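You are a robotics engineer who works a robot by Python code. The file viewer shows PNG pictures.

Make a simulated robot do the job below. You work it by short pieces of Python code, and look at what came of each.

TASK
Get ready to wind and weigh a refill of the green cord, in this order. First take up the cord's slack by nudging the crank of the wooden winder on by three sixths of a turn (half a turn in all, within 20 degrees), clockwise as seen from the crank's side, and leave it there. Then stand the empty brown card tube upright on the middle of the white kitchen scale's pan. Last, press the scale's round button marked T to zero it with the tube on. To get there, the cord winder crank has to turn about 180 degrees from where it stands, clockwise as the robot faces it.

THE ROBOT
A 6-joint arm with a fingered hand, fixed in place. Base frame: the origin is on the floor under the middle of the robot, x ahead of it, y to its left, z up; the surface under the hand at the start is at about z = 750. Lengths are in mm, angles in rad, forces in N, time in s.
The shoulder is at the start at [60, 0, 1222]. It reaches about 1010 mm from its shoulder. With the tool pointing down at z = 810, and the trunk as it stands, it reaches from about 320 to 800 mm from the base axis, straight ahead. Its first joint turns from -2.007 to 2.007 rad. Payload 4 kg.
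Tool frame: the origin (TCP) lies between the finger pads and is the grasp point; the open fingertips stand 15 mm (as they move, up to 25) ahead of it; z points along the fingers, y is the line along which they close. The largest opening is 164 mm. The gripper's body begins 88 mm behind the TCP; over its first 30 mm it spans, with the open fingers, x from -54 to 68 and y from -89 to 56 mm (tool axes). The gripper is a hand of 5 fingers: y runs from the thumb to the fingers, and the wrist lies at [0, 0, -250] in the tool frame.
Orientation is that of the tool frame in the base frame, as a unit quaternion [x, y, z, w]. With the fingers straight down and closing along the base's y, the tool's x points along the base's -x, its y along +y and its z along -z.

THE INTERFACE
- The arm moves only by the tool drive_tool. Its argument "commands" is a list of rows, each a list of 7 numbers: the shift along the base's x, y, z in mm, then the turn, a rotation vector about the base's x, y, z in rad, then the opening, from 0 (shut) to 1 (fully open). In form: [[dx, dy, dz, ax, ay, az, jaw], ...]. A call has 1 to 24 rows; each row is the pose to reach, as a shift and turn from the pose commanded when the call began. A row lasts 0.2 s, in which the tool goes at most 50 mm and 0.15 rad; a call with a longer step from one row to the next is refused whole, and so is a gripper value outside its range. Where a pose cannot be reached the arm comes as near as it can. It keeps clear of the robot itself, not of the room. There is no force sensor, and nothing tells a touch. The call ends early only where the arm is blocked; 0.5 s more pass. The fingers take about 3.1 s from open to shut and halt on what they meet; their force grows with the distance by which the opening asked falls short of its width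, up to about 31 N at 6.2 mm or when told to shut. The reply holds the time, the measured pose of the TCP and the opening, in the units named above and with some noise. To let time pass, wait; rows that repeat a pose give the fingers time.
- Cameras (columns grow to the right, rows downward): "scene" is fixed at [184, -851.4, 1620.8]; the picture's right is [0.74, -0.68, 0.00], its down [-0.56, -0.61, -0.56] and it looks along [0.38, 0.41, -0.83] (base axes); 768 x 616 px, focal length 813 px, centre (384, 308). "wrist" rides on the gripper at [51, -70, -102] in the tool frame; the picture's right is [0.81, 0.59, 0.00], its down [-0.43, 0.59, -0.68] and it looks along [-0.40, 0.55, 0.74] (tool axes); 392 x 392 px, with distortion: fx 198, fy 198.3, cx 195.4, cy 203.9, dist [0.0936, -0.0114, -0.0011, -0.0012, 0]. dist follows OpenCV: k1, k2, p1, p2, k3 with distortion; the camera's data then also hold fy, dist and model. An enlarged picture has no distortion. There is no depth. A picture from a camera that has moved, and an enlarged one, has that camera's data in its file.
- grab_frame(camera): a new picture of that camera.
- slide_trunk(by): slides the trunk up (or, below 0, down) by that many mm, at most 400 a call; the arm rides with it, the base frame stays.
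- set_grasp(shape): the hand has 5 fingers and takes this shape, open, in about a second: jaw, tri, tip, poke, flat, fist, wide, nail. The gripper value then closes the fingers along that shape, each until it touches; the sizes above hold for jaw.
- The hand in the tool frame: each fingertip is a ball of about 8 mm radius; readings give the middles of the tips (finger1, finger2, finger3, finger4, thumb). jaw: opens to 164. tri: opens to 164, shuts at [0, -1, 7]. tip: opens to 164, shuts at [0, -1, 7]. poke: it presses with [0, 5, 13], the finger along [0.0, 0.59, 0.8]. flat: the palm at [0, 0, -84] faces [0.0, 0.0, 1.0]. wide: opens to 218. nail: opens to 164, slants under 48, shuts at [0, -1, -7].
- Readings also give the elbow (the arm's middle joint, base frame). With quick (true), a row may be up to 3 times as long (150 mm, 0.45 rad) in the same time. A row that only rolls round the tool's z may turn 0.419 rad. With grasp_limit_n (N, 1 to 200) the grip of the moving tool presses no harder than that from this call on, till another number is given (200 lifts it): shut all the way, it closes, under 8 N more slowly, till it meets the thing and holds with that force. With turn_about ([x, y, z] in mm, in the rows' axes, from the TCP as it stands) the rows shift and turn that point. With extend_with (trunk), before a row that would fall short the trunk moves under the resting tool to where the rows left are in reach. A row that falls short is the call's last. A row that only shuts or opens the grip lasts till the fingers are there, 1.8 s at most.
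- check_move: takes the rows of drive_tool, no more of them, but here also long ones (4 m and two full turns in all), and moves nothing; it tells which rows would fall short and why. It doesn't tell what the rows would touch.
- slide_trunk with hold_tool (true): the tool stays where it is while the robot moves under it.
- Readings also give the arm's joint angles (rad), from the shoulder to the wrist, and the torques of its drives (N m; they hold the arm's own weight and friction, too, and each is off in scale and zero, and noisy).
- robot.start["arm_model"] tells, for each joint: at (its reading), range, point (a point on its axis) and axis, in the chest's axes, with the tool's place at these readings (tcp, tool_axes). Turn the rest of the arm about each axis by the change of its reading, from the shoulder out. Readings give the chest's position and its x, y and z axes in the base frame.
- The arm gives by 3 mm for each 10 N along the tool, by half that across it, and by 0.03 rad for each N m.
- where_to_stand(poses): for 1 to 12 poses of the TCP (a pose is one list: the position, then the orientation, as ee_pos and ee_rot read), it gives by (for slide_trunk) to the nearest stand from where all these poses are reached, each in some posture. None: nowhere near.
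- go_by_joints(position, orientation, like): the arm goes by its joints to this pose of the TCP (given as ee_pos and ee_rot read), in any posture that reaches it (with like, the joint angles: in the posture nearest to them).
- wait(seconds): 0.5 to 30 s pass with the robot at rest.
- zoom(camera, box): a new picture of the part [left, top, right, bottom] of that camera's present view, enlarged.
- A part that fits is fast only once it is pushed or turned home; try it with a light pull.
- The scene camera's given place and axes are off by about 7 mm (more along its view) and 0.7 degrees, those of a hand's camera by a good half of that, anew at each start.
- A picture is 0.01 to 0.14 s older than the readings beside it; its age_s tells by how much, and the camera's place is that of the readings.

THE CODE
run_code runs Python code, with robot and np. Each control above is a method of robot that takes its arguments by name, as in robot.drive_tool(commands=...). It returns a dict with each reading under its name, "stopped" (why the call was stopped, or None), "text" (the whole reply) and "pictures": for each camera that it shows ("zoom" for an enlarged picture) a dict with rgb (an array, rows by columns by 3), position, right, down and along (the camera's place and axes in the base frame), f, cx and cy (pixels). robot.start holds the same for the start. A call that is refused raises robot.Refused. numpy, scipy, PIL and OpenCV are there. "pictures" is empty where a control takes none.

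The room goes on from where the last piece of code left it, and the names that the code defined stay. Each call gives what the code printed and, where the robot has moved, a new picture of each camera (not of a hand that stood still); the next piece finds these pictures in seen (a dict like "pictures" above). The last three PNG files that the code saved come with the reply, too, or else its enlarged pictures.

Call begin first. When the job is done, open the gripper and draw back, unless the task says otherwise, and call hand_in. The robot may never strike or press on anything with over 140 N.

Request:
begin()

```text
The code runs in /workdir/runs/start0.
t: 0.0
ee_pos: [257.2, -482.9, 1130.7]
ee_rot: [0.0, 1.0, 0.001, 0.0]
opening: 164.0
shape: jaw
fingertips: [[84.8, -27.7, 6.8], [52.9, 73.4, 7.1], [-53.0, 73.0, 7.1], [-85.1, -26.9, 6.9], [0.5, -89.5, 7.4]]
joint angles: [1.183, 0.323, 0.0, 1.759, 0.0, 1.059, -2.756]
joint torques: [0.26, -18.89, -0.77, -10.39, -0.32, -0.05, 0.16]
elbow: [118.6, -138.2, 1546.0]
trunk travel left (down, up): [-750.0, 240.0]
chest position: [0.1, -1.3, 1221.1]
chest axes: [[1.0, 0.0002, -0.0003], [-0.0002, 1.0, 0.0008], [0.0003, -0.0008, 1.0]]
at 0 s; pictures: scene, wrist
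```

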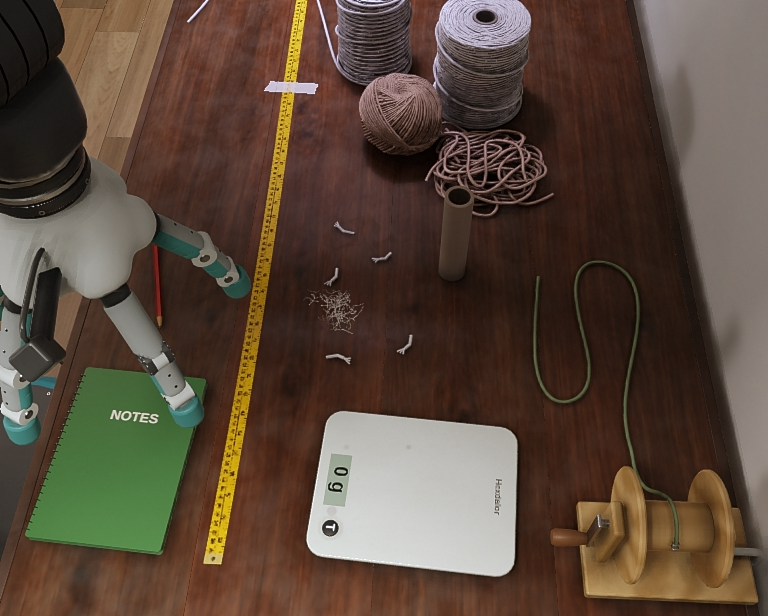

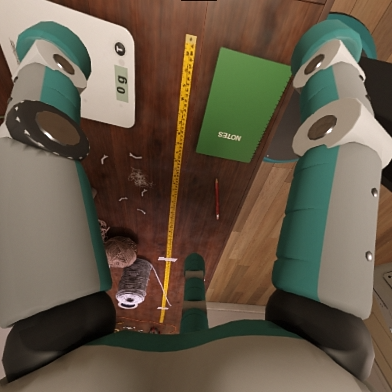

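```python
s=robot.start
print({k:(v if k!='pictures' else None) for k,v in s.items()})
for c,p in s['pictures'].items():
    print(c,{k:v for k,v in p.items() if k!='rgb'})
z1=robot.zoom(camera='scene',box=[530,430,768,616])
z2=robot.zoom(camera='scene',box=[290,390,540,590])
z3=robot.zoom(camera='scene',box=[390,160,540,300])
print(z1['text'])
print({k:v for k,v in z1['pictures']['zoom'].items() if k!='rgb'})
```

```text
{'stopped': None, 'text': 't: 0.0\nee_pos: [257.2, -482.9, 1130.7]\nee_rot: [0.0, 1.0, 0.001, 0.0]\nopening: 164.0\nshape: jaw\nfingertips: [[84.8, -27.7, 6.8], [52.9, 73.4, 7.1], [-53.0, 73.0, 7.1], [-85.1, -26.9, 6.9], [0.5, -89.5, 7.4]]\njoint angles: [1.183, 0.323, 0.0, 1.759, 0.0, 1.059, -2.756]\njoint torques: [0.26, -18.89, -0.77, -10.39, -0.32, -0.05, 0.16]\nelbow: [118.6, -138.2, 1546.0]\ntrunk travel left (down, up): [-750.0, 240.0]\nchest position: [0.1, -1.3, 1221.1]\nchest axes: [[1.0, 0.0002, -0.0003], [-0.0002, 1.0, 0.0008], [0.0003, -0.0008, 1.0]]', 't': 0.0, 'ee_pos': [257.2, -482.9, 1130.7], 'ee_rot': [0.0, 1.0, 0.001, 0.0], 'opening': 164.0, 'shape': 'jaw', 'fingertips': [[84.8, -27.7, 6.8], [52.9, 73.4, 7.1], [-53.0, 73.0, 7.1], [-85.1, -26.9, 6.9], [0.5, -89.5, 7.4]], 'joint angles': [1.183, 0.323, 0.0, 1.759, 0.0, 1.059, -2.756], 'joint torques': [0.26, -18.89, -0.77, -10.39, -0.32, -0.05, 0.16], 'elbow': [118.6, -138.2, 1546.0], 'trunk travel left (down, up)': [-750.0, 240.0], 'chest position': [0.1, -1.3, 1221.1], 'chest axes': [[1.0, 0.0002, -0.0003], [-0.0002, 1.0, 0.0008], [0.0003, -0.0008, 1.0]], 'pictures': None, 'arm_model': {'at': [1.18421, 0.32236, 0.0, 1.75877, -0.00017, 1.06029, -2.75518], 'range': [[-1.95477, 1.95477], [-0.31416, 2.70526], [0.0, 0.0], [0.03491, 2.56563], [-2.86234, 2.86234], [-1.41372, 1.41372], [-3.00197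, 3.00197]], 'point': [[59.6, 0.9, -99.7], [59.6, 1.0, 0.3], [72.2, -30.0, 100.8], [115.6, -136.5, 322.7], [165.3, -258.7, 293.6], [255.8, -480.9, 159.5], [255.8, -481.0, 89.5]], 'axis': [[0.0003, -0.0008, -1.0], [0.9262, 0.377, 0.0], [0.0, 0.0, 0.0], [0.9262, 0.377, 0.0], [0.3291, -0.8085, -0.4878], [0.9262, 0.3771, -0.0001], [0.0003, -0.0009, -1.0]], 'slides': [False, False, False, False, False, False, False], 'tcp': [255.9, -481.2, -90.5], 'tool_axes': [[-1.0, -0.0002, -0.0003], [-0.0002, 1.0, -0.0009], [0.0003, -0.0009, -1.0]]}}
scene {'position': array([ 184. , -851.4, 1620.8]), 'right': array([ 0.7364, -0.6766,  0.    ]), 'down': array([-0.5619, -0.6115, -0.5571]), 'along': array([ 0.3769,  0.4102, -0.8305]), 'f': 813.3, 'cx': 384.0, 'cy': 308.0, 'age_s': 0.086}
wrist {'position': array([ 205. , -553.1, 1230.7]), 'right': array([-8.098e-01,  5.867e-01,  4.000e-04]), 'down': array([0.4313, 0.5949, 0.6783]), 'along': array([ 0.3977,  0.5494, -0.7349]), 'f': 198.0, 'cx': 195.4, 'cy': 203.9, 'fy': 198.3, 'dist': array([ 0.0936, -0.0114, -0.0011, -0.0012,  0.    ]), 'model': 'radial', 'age_s': 0.08}
3.23 times; it has an f, cx and cy of its own
{'position': array([ 184. , -851.4, 1620.8]), 'right': array([ 0.7364, -0.6766,  0.    ]), 'down': array([-0.5619, -0.6115, -0.5571]), 'along': array([ 0.3769,  0.4102, -0.8305]), 'f': 2624.5, 'cx': -471.1, 'cy': -377.9, 'age_s': 0.086}
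at 0 s; pictures: 002_zoom.png, 003_zoom.png, 004_zoom.png
```

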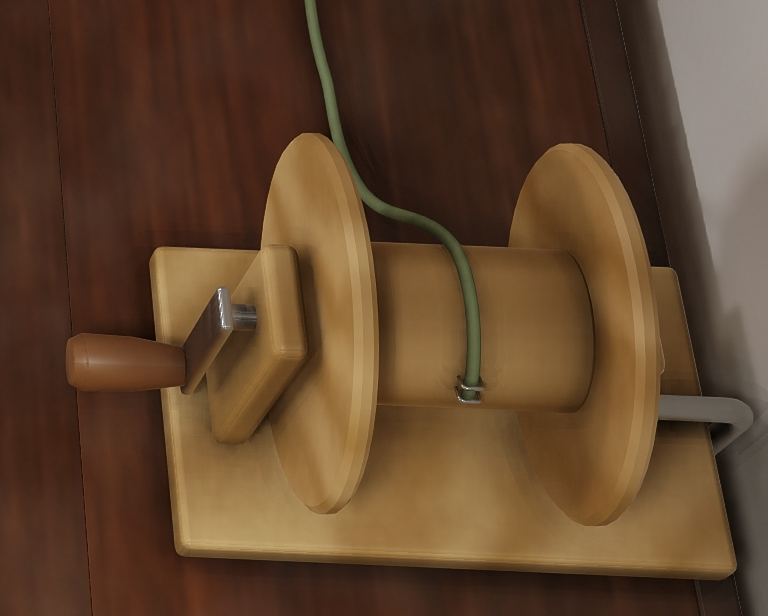

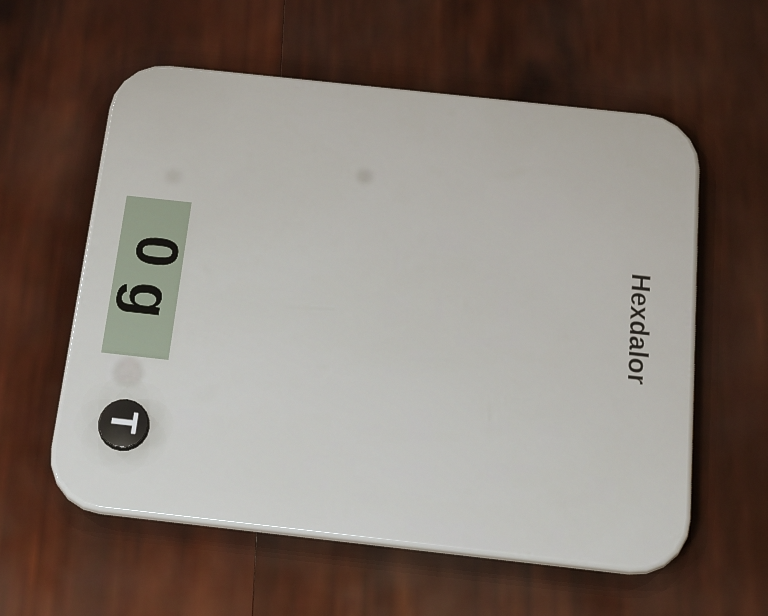

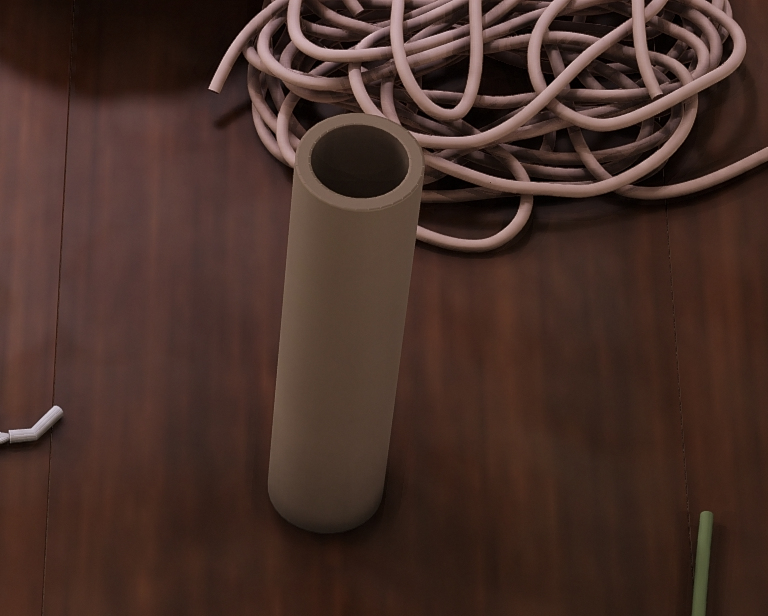

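```python
import cv2, time
from scipy.spatial.transform import Rotation as R
from PIL import Image
np.set_printoptions(precision=1,suppress=True,linewidth=150)
def ray(p,u,v):
    if 'dist' in p and p.get('dist') is not None and np.any(p['dist']):
        K=np.array([[p['f'],0,p['cx']],[0,p.get('fy',p['f']),p['cy']],[0,0,1.]])
        x,y=cv2.undistortPoints(np.array([[[u,v]]],float),K,np.array(p['dist'],float))[0,0]
    else:
        x,y=(u-p['cx'])/p['f'],(v-p['cy'])/p.get('fy',p['f'])
    d=p['along']+x*p['right']+y*p['down']
    return np.array(p['position'],float),d/np.linalg.norm(d)
def onz(p,u,v,z):
    o,d=ray(p,u,v); return o+d*(z-o[2])/d[2]
def proj(p,X):
    X=np.atleast_2d(X)-p['position']
    c=np.c_[X@p['right'],X@p['down'],X@p['along']]
    if 'dist' in p and p.get('dist') is not None and np.any(p['dist']):
        K=np.array([[p['f'],0,p['cx']],[0,p.get('fy',p['f']),p['cy']],[0,0,1.]])
        return cv2.projectPoints(c,np.zeros(3),np.zeros(3),K,np.array(p['dist'],float))[0][:,0]
    return np.c_[p['cx']+p['f']*c[:,0]/c[:,2],p['cy']+p.get('fy',p['f'])*c[:,1]/c[:,2]]
def tri(rays):
    A=np.zeros((3,3));b=np.zeros(3)
    for o,d in rays:
        M=np.eye(3)-np.outer(d,d);A+=M;b+=M@o
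    X=np.linalg.solve(A,b)
    return X,[np.linalg.norm(np.cross(X-o,d)) for o,d in rays]
S0=s['pictures']['scene'];W0=s['pictures']['wrist']
Z1,Z2,Z3=[z['pictures']['zoom'] for z in (z1,z2,z3)]
for n,uv in dict(a=(152,250),b=(177,550),c=(735,572),d=(675,268)).items(): print('base',n,onz(Z1,*uv,765))
for n,uv in dict(a=(120,62),b=(45,505),c=(688,578),d=(703,118),T=(124,425)).items(): print('scale',n,onz(Z2,*uv,770))
print('tube',onz(Z3,325,485,750))
for z in (840,860,880): print(onz(Z3,359,161,z))
print('T',tri([ray(Z2,124,425),ray(W0,120,48)]))
print('tape end',tri([ray(S0,213,564),ray(W0,191,35)]))
print('pencil',tri([ray(S0,160,327),ray(W0,217,178)]))
for z in (800,820,840,860,880): print(z,'axle',onz(Z1,228,316,z),'knob',onz(Z1,72,362,z),onz(Z1,186,366,z))
print('wall edge',onz(S0,760,600,750),onz(S0,630,0,750))
print('near edge',onz(S0,0,610,750),onz(S0,172,0,750))
```

```text
base a [ 554.5 -759.7  765. ]
base b [ 483.9 -829.   765. ]
base c [ 608.5 -952.6  765. ]
base d [ 679.5 -883.   765. ]
scale a [ 426.6 -493.   770. ]
scale b [ 299.  -603.4  770. ]
scale c [ 442.2 -768.3  770. ]
scale d [ 571.7 -657.8  770. ]
scale T [ 336.8 -600.5  770. ]
tube [ 686.4 -437.6  750. ]
[ 724.5 -404.9  840. ]
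[ 710.6 -416.3  860. ]
[ 696.8 -427.7  880. ]
T (array([ 344. , -593.4,  750.8]), [np.float64(3.865309440120754), np.float64(3.865309440120781)])
tape end (array([ 228. , -529.9,  722.8]), [np.float64(3.6222498381034773), np.float64(3.6222498381034463)])
pencil (array([ 352.7, -241.7,  744.7]), [np.float64(4.246480799419446), np.float64(4.246480799419387)])
800 axle [ 540.3 -794.1  800. ] knob [ 492.3 -770.1  800. ] [ 517.8 -795.4  800. ]
820 axle [ 531.7 -795.5  820. ] knob [ 484.7 -772.1  820. ] [ 509.7 -796.7  820. ]
840 axle [ 523.  -796.9  840. ] knob [ 477.2 -774.1  840. ] [ 501.6 -798.1  840. ]
860 axle [ 514.3 -798.3  860. ] knob [ 469.7 -776.1  860. ] [ 493.4 -799.5  860. ]
880 axle [ 505.6 -799.7  880. ] knob [ 462.2 -778.   880. ] [ 485.3 -800.8  880. ]
wall edge [ 619.7 -954.6  750. ] [1326. -237.  750.]
near edge [  33.4 -429.5  750. ] [743.1 298.6 750. ]
at 0 s; pictures: none, as the robot has not moved
```

```python
from scipy.spatial.transform import Slerp
class St: pass
st=St(); st.p=np.array(s['ee_pos'],float); st.R=R.from_quat(s['ee_rot']); st.jaw=1.0; st.last=s
LOG=[]
def meas(r=None):
    r=r or st.last
    return np.array(r['ee_pos'],float),R.from_quat(r['ee_rot'])
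def rep(r):
    st.last=r
    p,Rm=meas(r)
    print('t',r['t'],'pos',p,'err',p-st.p,'rot err deg',np.degrees((Rm*st.R.inv()).as_rotvec()),'open',r['opening'],'stopped',r['stopped'])
def rows_for(poses,jaws=None):
    out=[]
    for i,(p,Rr) in enumerate(poses):
        out.append([*(np.array(p)-st.p),*((Rr*st.R.inv()).as_rotvec()),st.jaw if jaws is None else jaws[i]])
    return [[float(x) for x in r] for r in out]
def interp(p0,R0,p1,R1,step=40,rstep=0.12):
    n=int(max(1,np.ceil(np.linalg.norm(p1-p0)/step),np.ceil((R1*R0.inv()).magnitude()/rstep)))
    rv=(R1*R0.inv()).as_rotvec()
    return [(p0+(p1-p0)*k/n,R.from_rotvec(rv*k/n)*R0) for k in range(1,n+1)]
def follow(poses,jaw=None,**kw):
    if jaw is not None: st.jaw=jaw
    for i in range(0,len(poses),20):
        ch=poses[i:i+20]
        r=robot.drive_tool(commands=rows_for(ch),**kw)
        st.p,st.R=np.array(ch[-1][0],float),ch[-1][1]
        st.last=r
        if r['stopped']:
            rep(r); print(r['text']); 
            st.p,st.R=meas(r)
            raise RuntimeError('stopped')
    rep(r); return r
def move(p=None,Rr=None,jaw=None,step=40,rstep=0.12,**kw):
    p=st.p if p is None else np.array(p,float); Rr=st.R if Rr is None else Rr
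    return follow(interp(st.p,st.R,p,Rr,step,rstep),jaw,**kw)
def check(poses):
    r=robot.check_move(commands=rows_for(poses)); print(r['text']); return r
def frame(z,y):
    z=np.array(z,float);z/=np.linalg.norm(z);y=np.array(y,float);y=y-z*(y@z);y/=np.linalg.norm(y)
    return R.from_matrix(np.c_[np.cross(y,z),y,z])
e1=np.array([1,-1,0])/2**.5; e2=np.array([1,1,0])/2**.5; ez=np.array([0,0,1.])
def T(a,b,z): return a*e1+b*e2+z*ez
def toT(X): X=np.array(X); return np.array([X@e1,X@e2,X[2]])
def save(name,rgb,k=1):
    im=Image.fromarray(np.asarray(rgb,np.uint8))
    if k!=1: im=im.resize((int(im.width*k),int(im.height*k)),Image.LANCZOS)
    im.save(name)
print(toT([510,-800,850]),toT([435,-630,770]),toT([686,-437,750]),toT(st.p))
# camera should look along e1 and down: tool down, camera direction (0.398,0.549) -> e1 needs yaw of -99 deg
Rv=R.from_euler('z',-99,degrees=True)*st.R
check([(np.array([400,-560,1030.]),Rv)])
Rv2=R.from_euler('z',-50,degrees=True)*st.R
check([(np.array([400,-560,1030.]),Rv2)])
Rv3=R.from_euler('z',30,degrees=True)*st.R
check([(np.array([400,-560,1030.]),Rv3)])
```

```text
[ 926.3 -205.1  850. ] [ 753.1 -137.9  770. ] [794.1 176.1 750. ] [ 523.3 -159.6 1130.7]
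every row is in reach
fingertips at the last pose, as now bent (base frame): [[385.0, -471.0, 1023.0], [479.0, -518.0, 1023.0], [463.0, -623.0, 1023.0], [358.0, -639.0, 1023.0], [310.0, -545.0, 1023.0]]
every row is in reach
fingertips at the last pose, as now bent (base frame): [[323.0, -512.0, 1023.0], [421.0, -472.0, 1023.0], [489.0, -553.0, 1023.0], [432.0, -642.0, 1023.0], [330.0, -617.0, 1023.0]]
would fall short: row 1 (row 1: joint 6 at its end (1 is at the shoulder); short by 35.0 mm and 0.122 rad; no clear posture reaches the last pose from here; it does with the tool turned by [-0.244, 0.07, 0.0] rad about the base axes; with extend_with the robot looks for a place from which the rows are in reach)
fingertips at the last pose, as now bent (base frame): [[339.0, -626.0, 1023.0], [317.0, -522.0, 1023.0], [408.0, -469.0, 1023.0], [487.0, -541.0, 1023.0], [444.0, -637.0, 1023.0]]
at 0 s; pictures: scene, wrist
```

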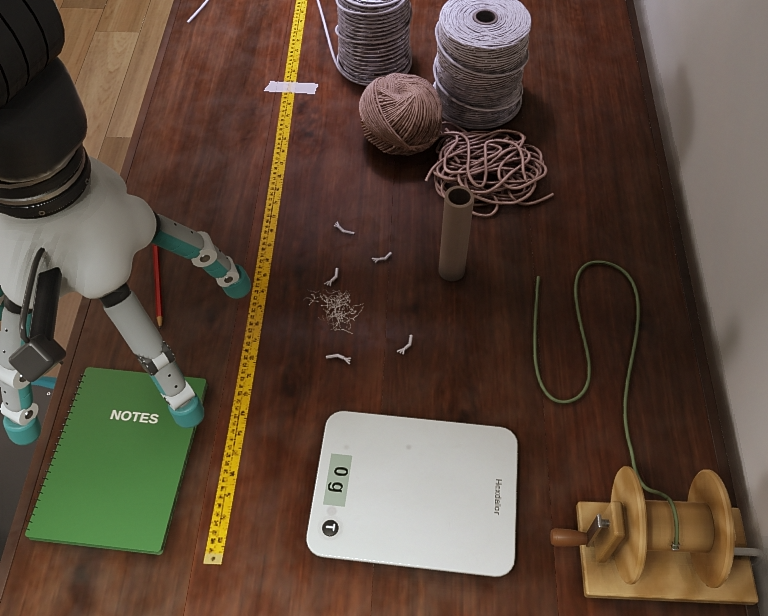

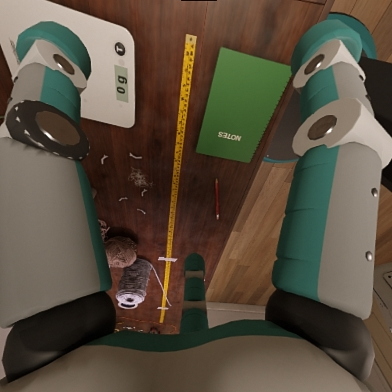

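```python
r=move(T(690,-170,1010),Rv)
print(r['text'])
V=[]
def snap(tag=None):
    g=robot.grab_frame(camera='wrist'); return g['pictures']['wrist']
w=snap(); 
print({k:v for k,v in w.items() if k!='rgb'})
save('w.png',w['rgb'],2)
```

```text
t 3.6 pos [ 367.7 -608.1 1009.8] err [ 0.   0.  -0.2] rot err deg [ 0.  -0.   0.1] open 164.0 stopped None
t: 3.6
ee_pos: [367.7, -608.1, 1009.8]
ee_rot: [0.76, 0.65, 0.001, 0.001]
opening: 164.0
shape: jaw
fingertips: [[84.8, -27.7, 6.8], [52.9, 73.4, 7.1], [-53.0, 73.0, 7.1], [-85.1, -26.9, 6.9], [0.5, -89.5, 7.4]]
joint angles: [1.103, 0.906, 0.0, 1.134, 0.002, 1.1, -0.946]
joint torques: [0.69, -28.87, -1.01, -10.03, -0.22, -0.08, 0.12]
elbow: [195.2, -268.4, 1409.5]
joints allow a turn about the tool's z of: [3.84, -1.92]
trunk travel left (down, up): [-750.0, 240.0]
chest position: [0.4, -2.5, 1222.5]
chest axes: [[1.0, 0.0, -0.0007], [0.0, 1.0, 0.0014], [0.0007, -0.0014, 1.0]]
{'position': array([ 305.2, -545.2, 1110.3]), 'right': array([0.7, 0.7, 0. ]), 'down': array([ 0.5, -0.5,  0.7]), 'along': array([ 0.5, -0.5, -0.7]), 'f': 198.0, 'cx': 195.4, 'cy': 203.9, 'fy': 198.3, 'dist': array([ 0.1, -0. , -0. , -0. ,  0. ]), 'model': 'radial', 'age_s': 0.103}
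at 4 s; pictures: scene, wrist, w.png
```

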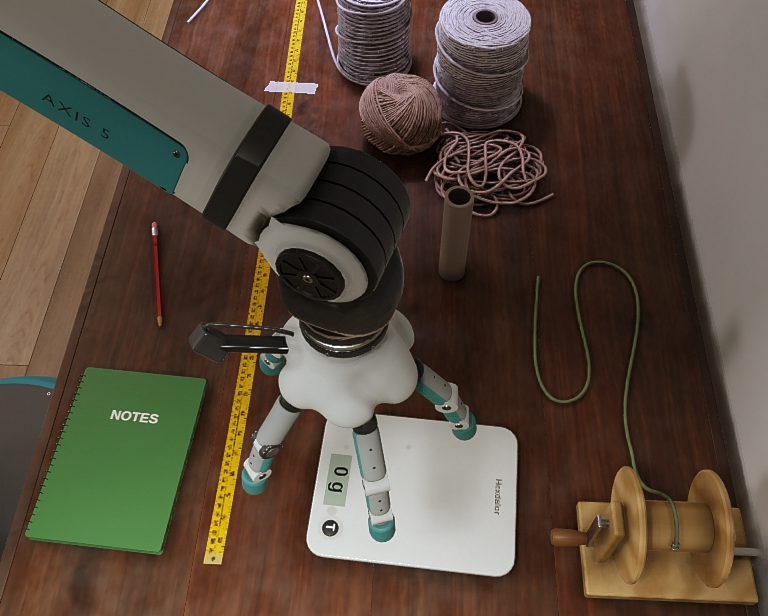

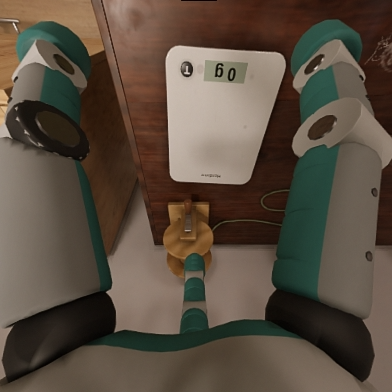

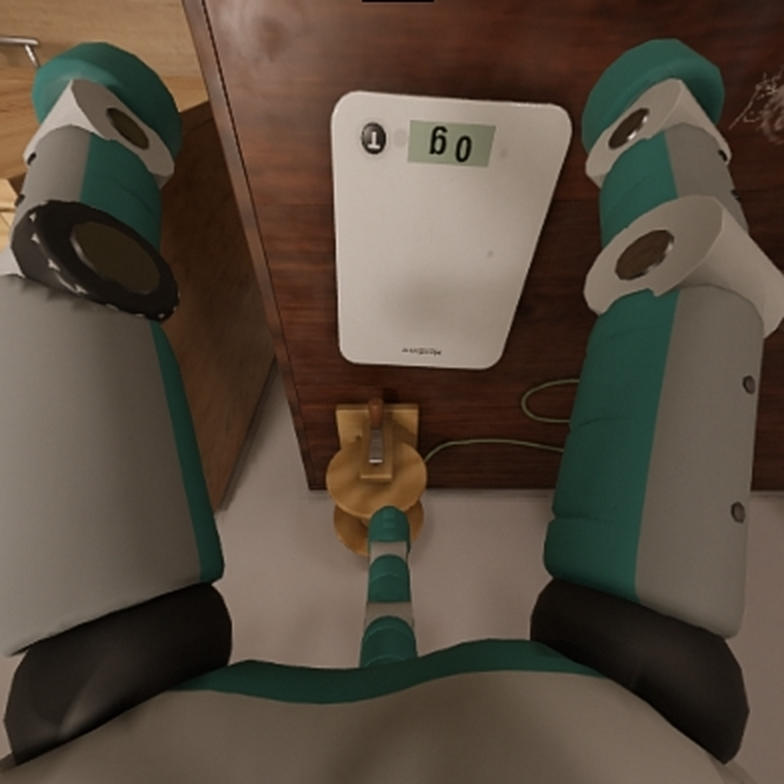

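```python
np.set_printoptions(precision=2,suppress=True,linewidth=150)
def zoom(cam,box): return robot.zoom(camera=cam,box=[int(b) for b in box])['pictures']['zoom']
A1=zoom('wrist',[150,190,230,270]); A2=zoom('wrist',[145,35,305,195]); A0=w
print(A1['rgb'].shape,{k:v for k,v in A1.items() if k!='rgb'})
Z4=zoom('scene',[535,475,663,578])
save('a1.png',A1['rgb'],2);save('a2.png',A2['rgb'],2);save('z4.png',Z4['rgb'])
```

```text
(392, 392, 3) {'position': array([ 305.2, -545.2, 1110.3]), 'right': array([0.71, 0.71, 0.  ]), 'down': array([ 0.52, -0.52,  0.68]), 'along': array([ 0.48, -0.48, -0.73]), 'f': 974.8, 'cx': 222.2, 'cy': 69.0, 'age_s': 0.103}
at 4 s; pictures: a1.png, a2.png, z4.png
```

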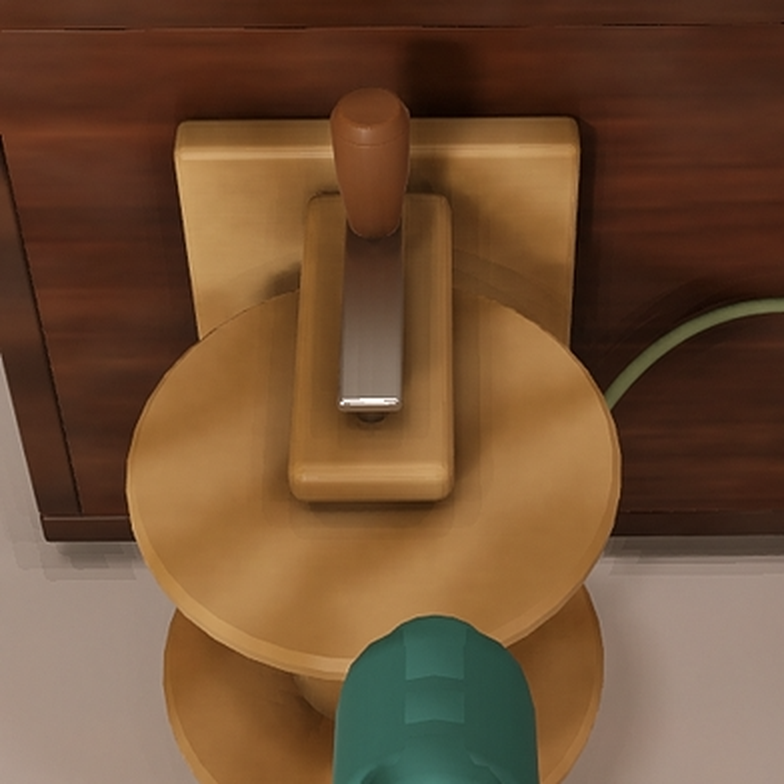

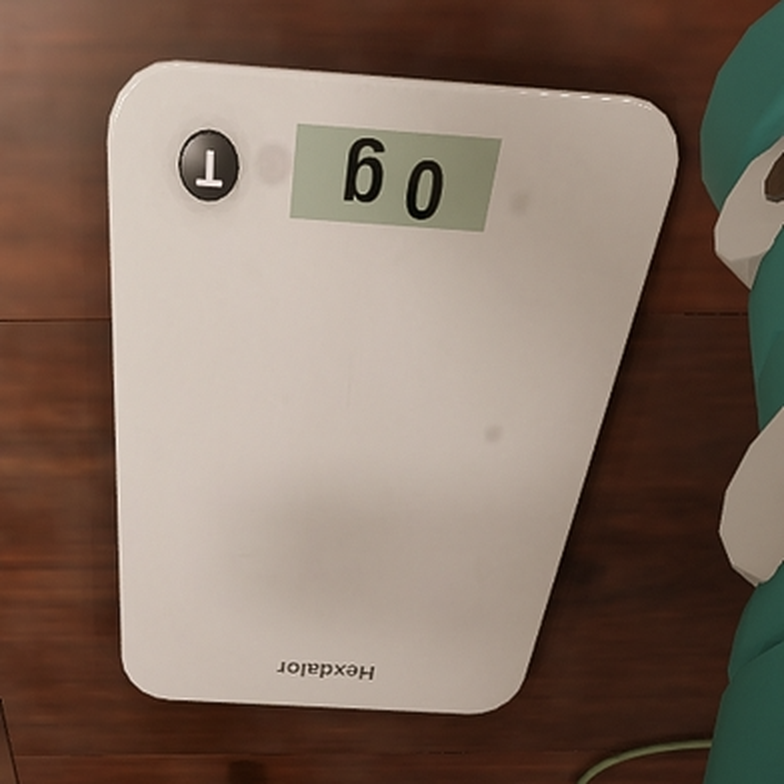

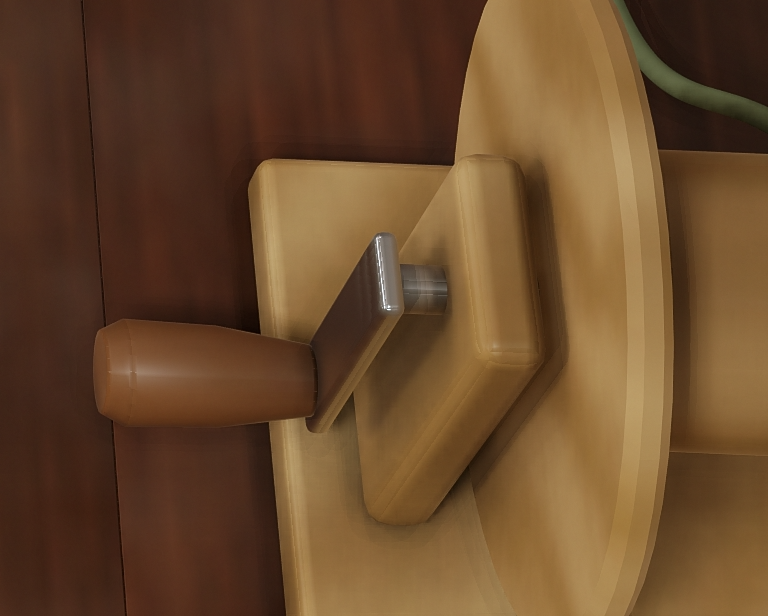

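```python
def h(u,v,k=2): return ((u+.5)/k-.5,(v+.5)/k-.5)
def tt(n,*rs):
    X,e=tri(rs); print(n,toT(X),np.array(e)); return X
tt('armtop',ray(A1,*h(370,404)),ray(Z4,388,272))
tt('knob end',ray(A1,*h(370,107)),ray(Z4,102,372))
tt('post top',ray(A1,*h(371,487)),ray(Z4,500,258))
tt('T',ray(A2,*h(209,166)),ray(Z2,124,425))
tt('spot',ray(A2,*h(493,434)),ray(Z2,364,177))
tt('lcd1',ray(A2,*h(297,124)),ray(Z2,101,352))
tt('lcd2',ray(A2,*h(502,139)),ray(Z2,127,196))
tt('lcd3',ray(A2,*h(484,232)),ray(Z2,192,203))
tt('lcd4',ray(A2,*h(290,217)),ray(Z2,169,360))
```

```text
armtop [ 935.1  -187.02  833.36] [1.75 1.75]
knob end [ 897.4  -187.34  777.35] [1.57 1.57]
post top [ 951.2  -187.21  843.56] [2.07 2.07]
T [ 661.42 -181.45  754.79] [0.19 0.19]
spot [744.25 -81.13 752.04] [0.81 0.81]
lcd1 [ 650.94 -154.87  753.93] [0.24 0.24]
lcd2 [655.27 -91.96 748.79] [0.04 0.04]
lcd3 [680.03 -93.81 749.52] [0.25 0.25]
lcd4 [ 675.52 -156.24  752.44] [0.19 0.19]
at 4 s; pictures: none, as the robot has not moved
```

```python
R0=R.from_quat([0,1,0,0])
def yawR(d): return R.from_euler('z',d,degrees=True)*R0
def zoomat(cam,base,X,half):
    u,v=proj(base,X)[0]
    H,W=base['rgb'].shape[:2]
    hx=half; hy=half*H/W
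    u=np.clip(u,hx,W-hx); v=np.clip(v,hy,H-hy)
    return zoom(cam,[round(u-hx),round(v-hy),round(u+hx),round(v+hy)])
r=move(T(720,0,1000),yawR(-150))
B0=snap()
B1=zoomat('wrist',B0,T(925,-187,810),40)
B2=zoomat('wrist',B0,T(690,-130,755),70)
save('b0.png',B0['rgb'],2);save('b1.png',B1['rgb'],2);save('b2.png',B2['rgb'],2)
```

```text
t 6.3 pos [ 507.4 -509.   999.6] err [-1.72  0.12 -0.4 ] rot err deg [0.27 0.31 0.27] open 164.0 stopped None
at 6 s; pictures: scene, wrist, b0.png, b1.png, b2.png
```

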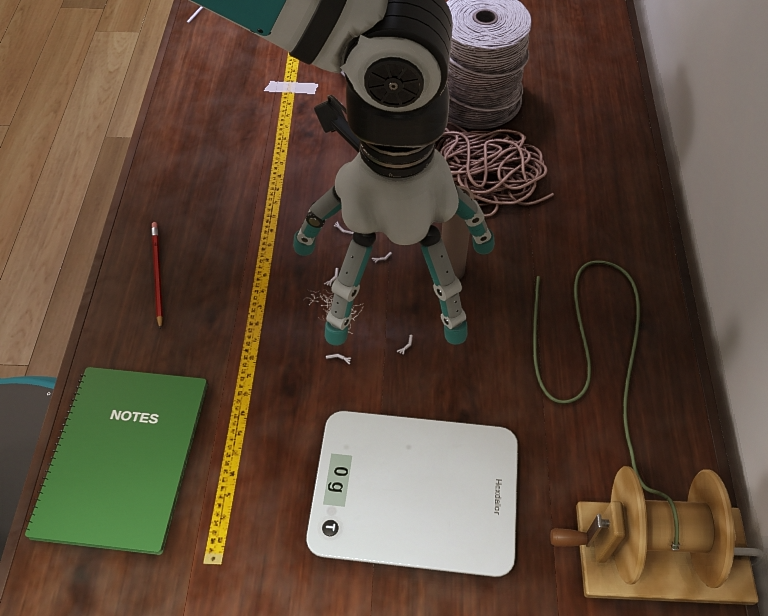

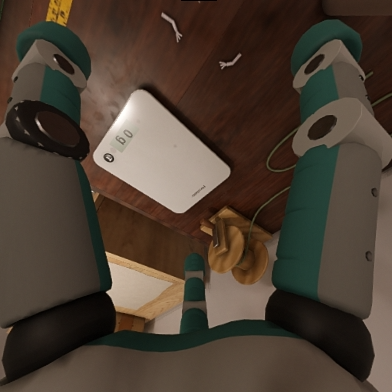

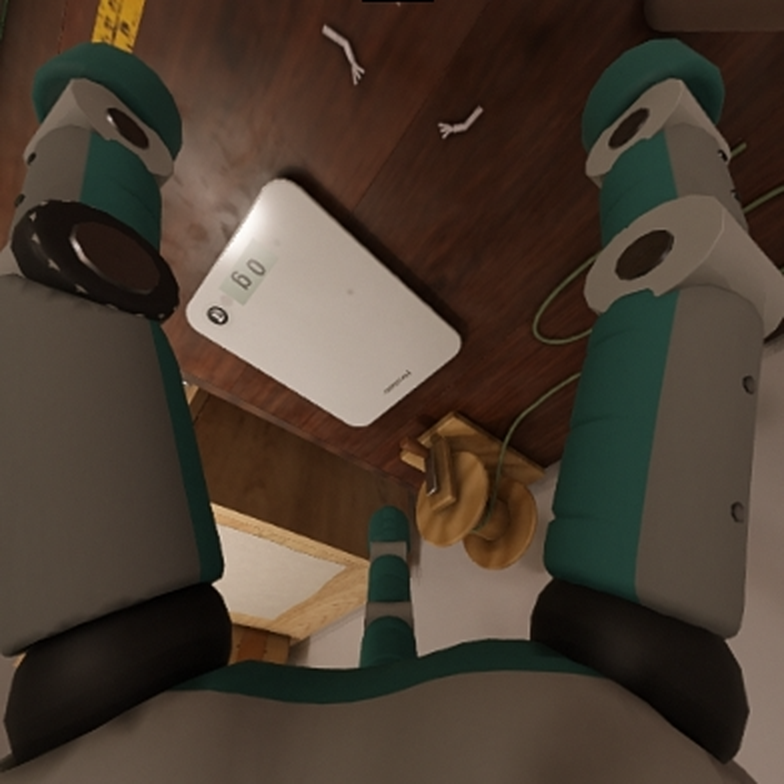

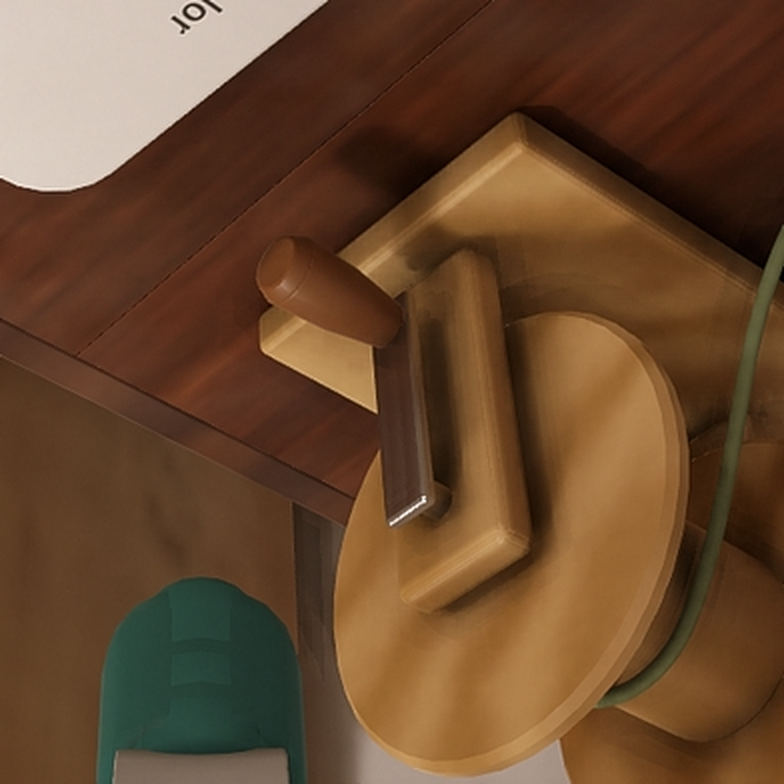

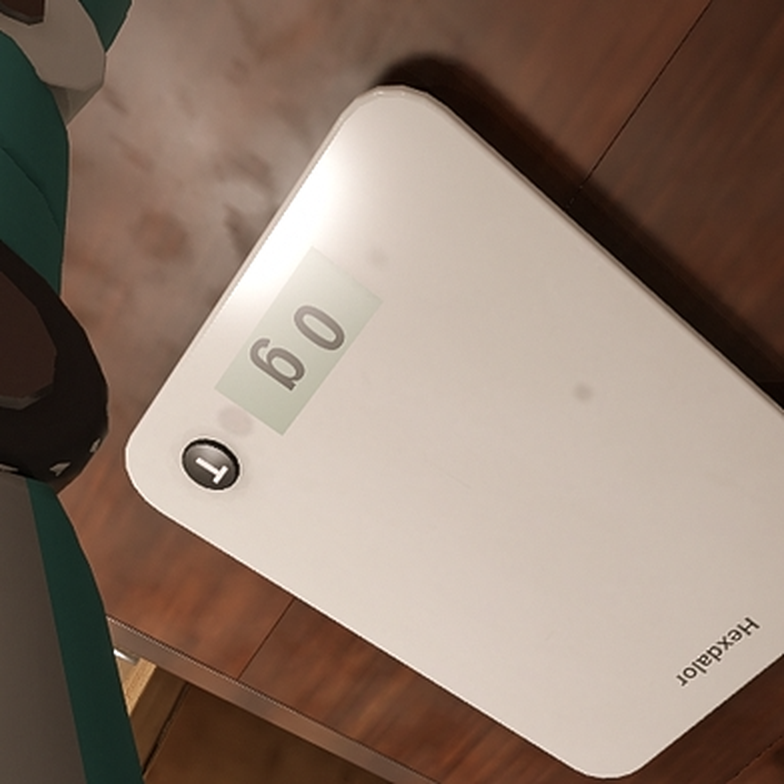

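```python
r=move(T(720,-160,960),yawR(-105))
r=move(T(720,-160,880),yawR(-105))
C0=snap()
C1=zoomat('wrist',C0,T(925,-187,795),45)
C2=zoomat('wrist',C0,T(690,-130,755),90)
save('c0.png',C0['rgb'],2);save('c1.png',C1['rgb'],2);save('c2.png',C2['rgb'],2)
```

```text
t 8.2 pos [ 394.9 -620.7  962. ] err [-1.08  1.55  2.  ] rot err deg [0.25 0.05 0.05] open 164.0 stopped None
t 9.1 pos [ 395.8 -619.3  880. ] err [-0.18  2.95  0.  ] rot err deg [ 0.36  0.28 -0.11] open 164.0 stopped None
at 9 s; pictures: scene, wrist, c0.png, c1.png, c2.png
```

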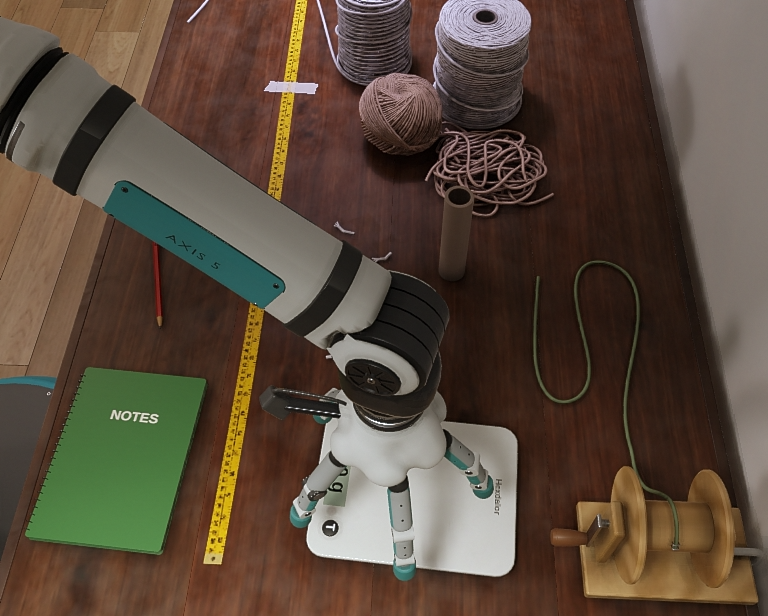

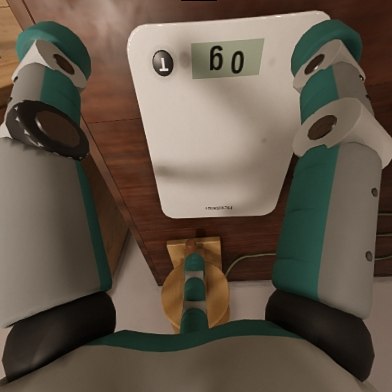

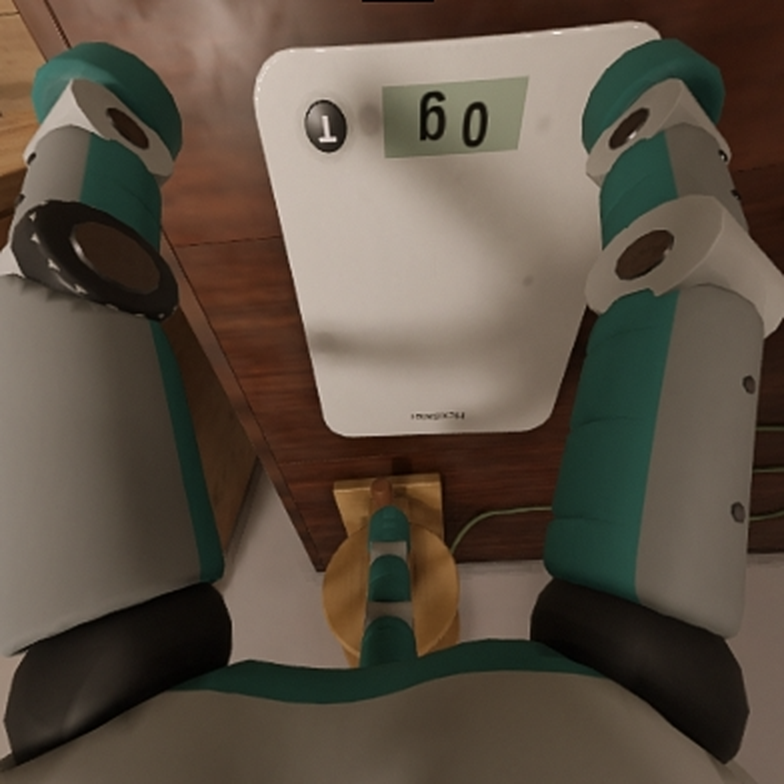

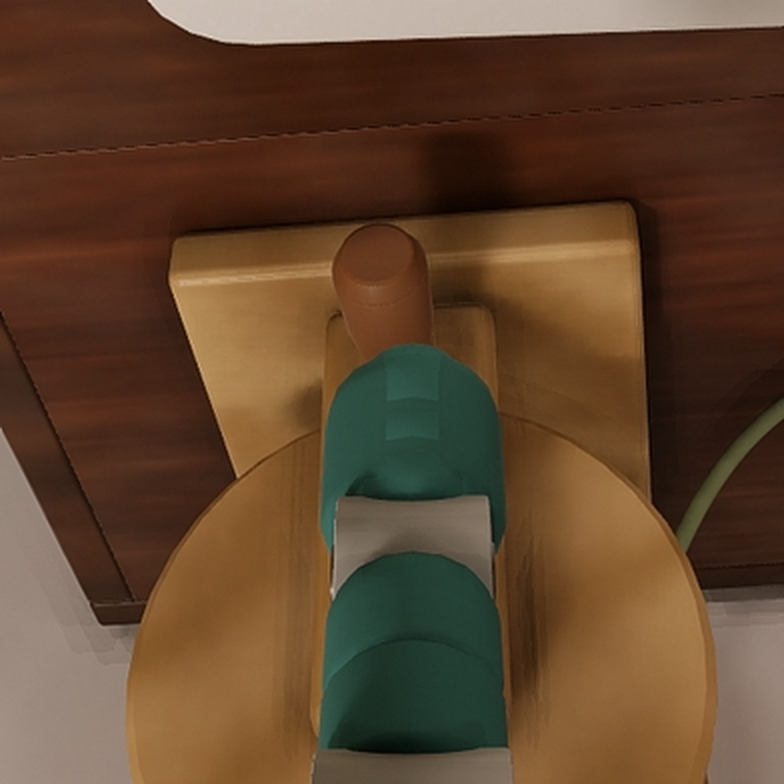

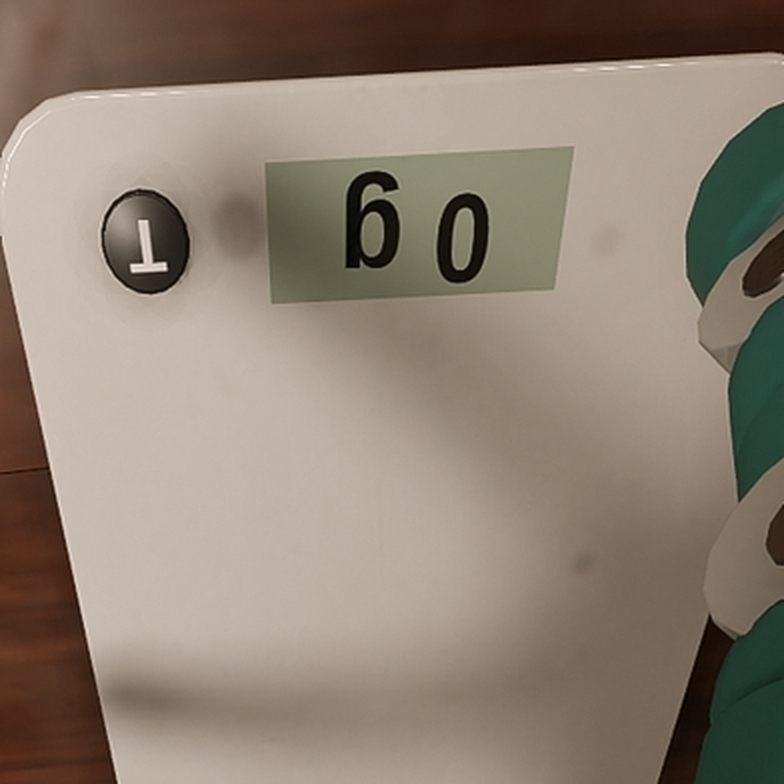

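```python
r=move(T(690,-150,950),yawR(-18))
D0=snap()
D1=zoomat('wrist',D0,T(794,176,810),50)
D2=zoomat('wrist',D0,T(690,-130,755),80)
save('d0.png',D0['rgb'],2);save('d1.png',D1['rgb'],2);save('d2.png',D2['rgb'],2)
```

```text
t 12.0 pos [ 381.  -593.4  949.6] err [-0.84  0.57 -0.4 ] rot err deg [0.05 0.34 0.17] open 164.0 stopped None
at 12 s; pictures: scene, wrist, d0.png, d1.png, d2.png
```

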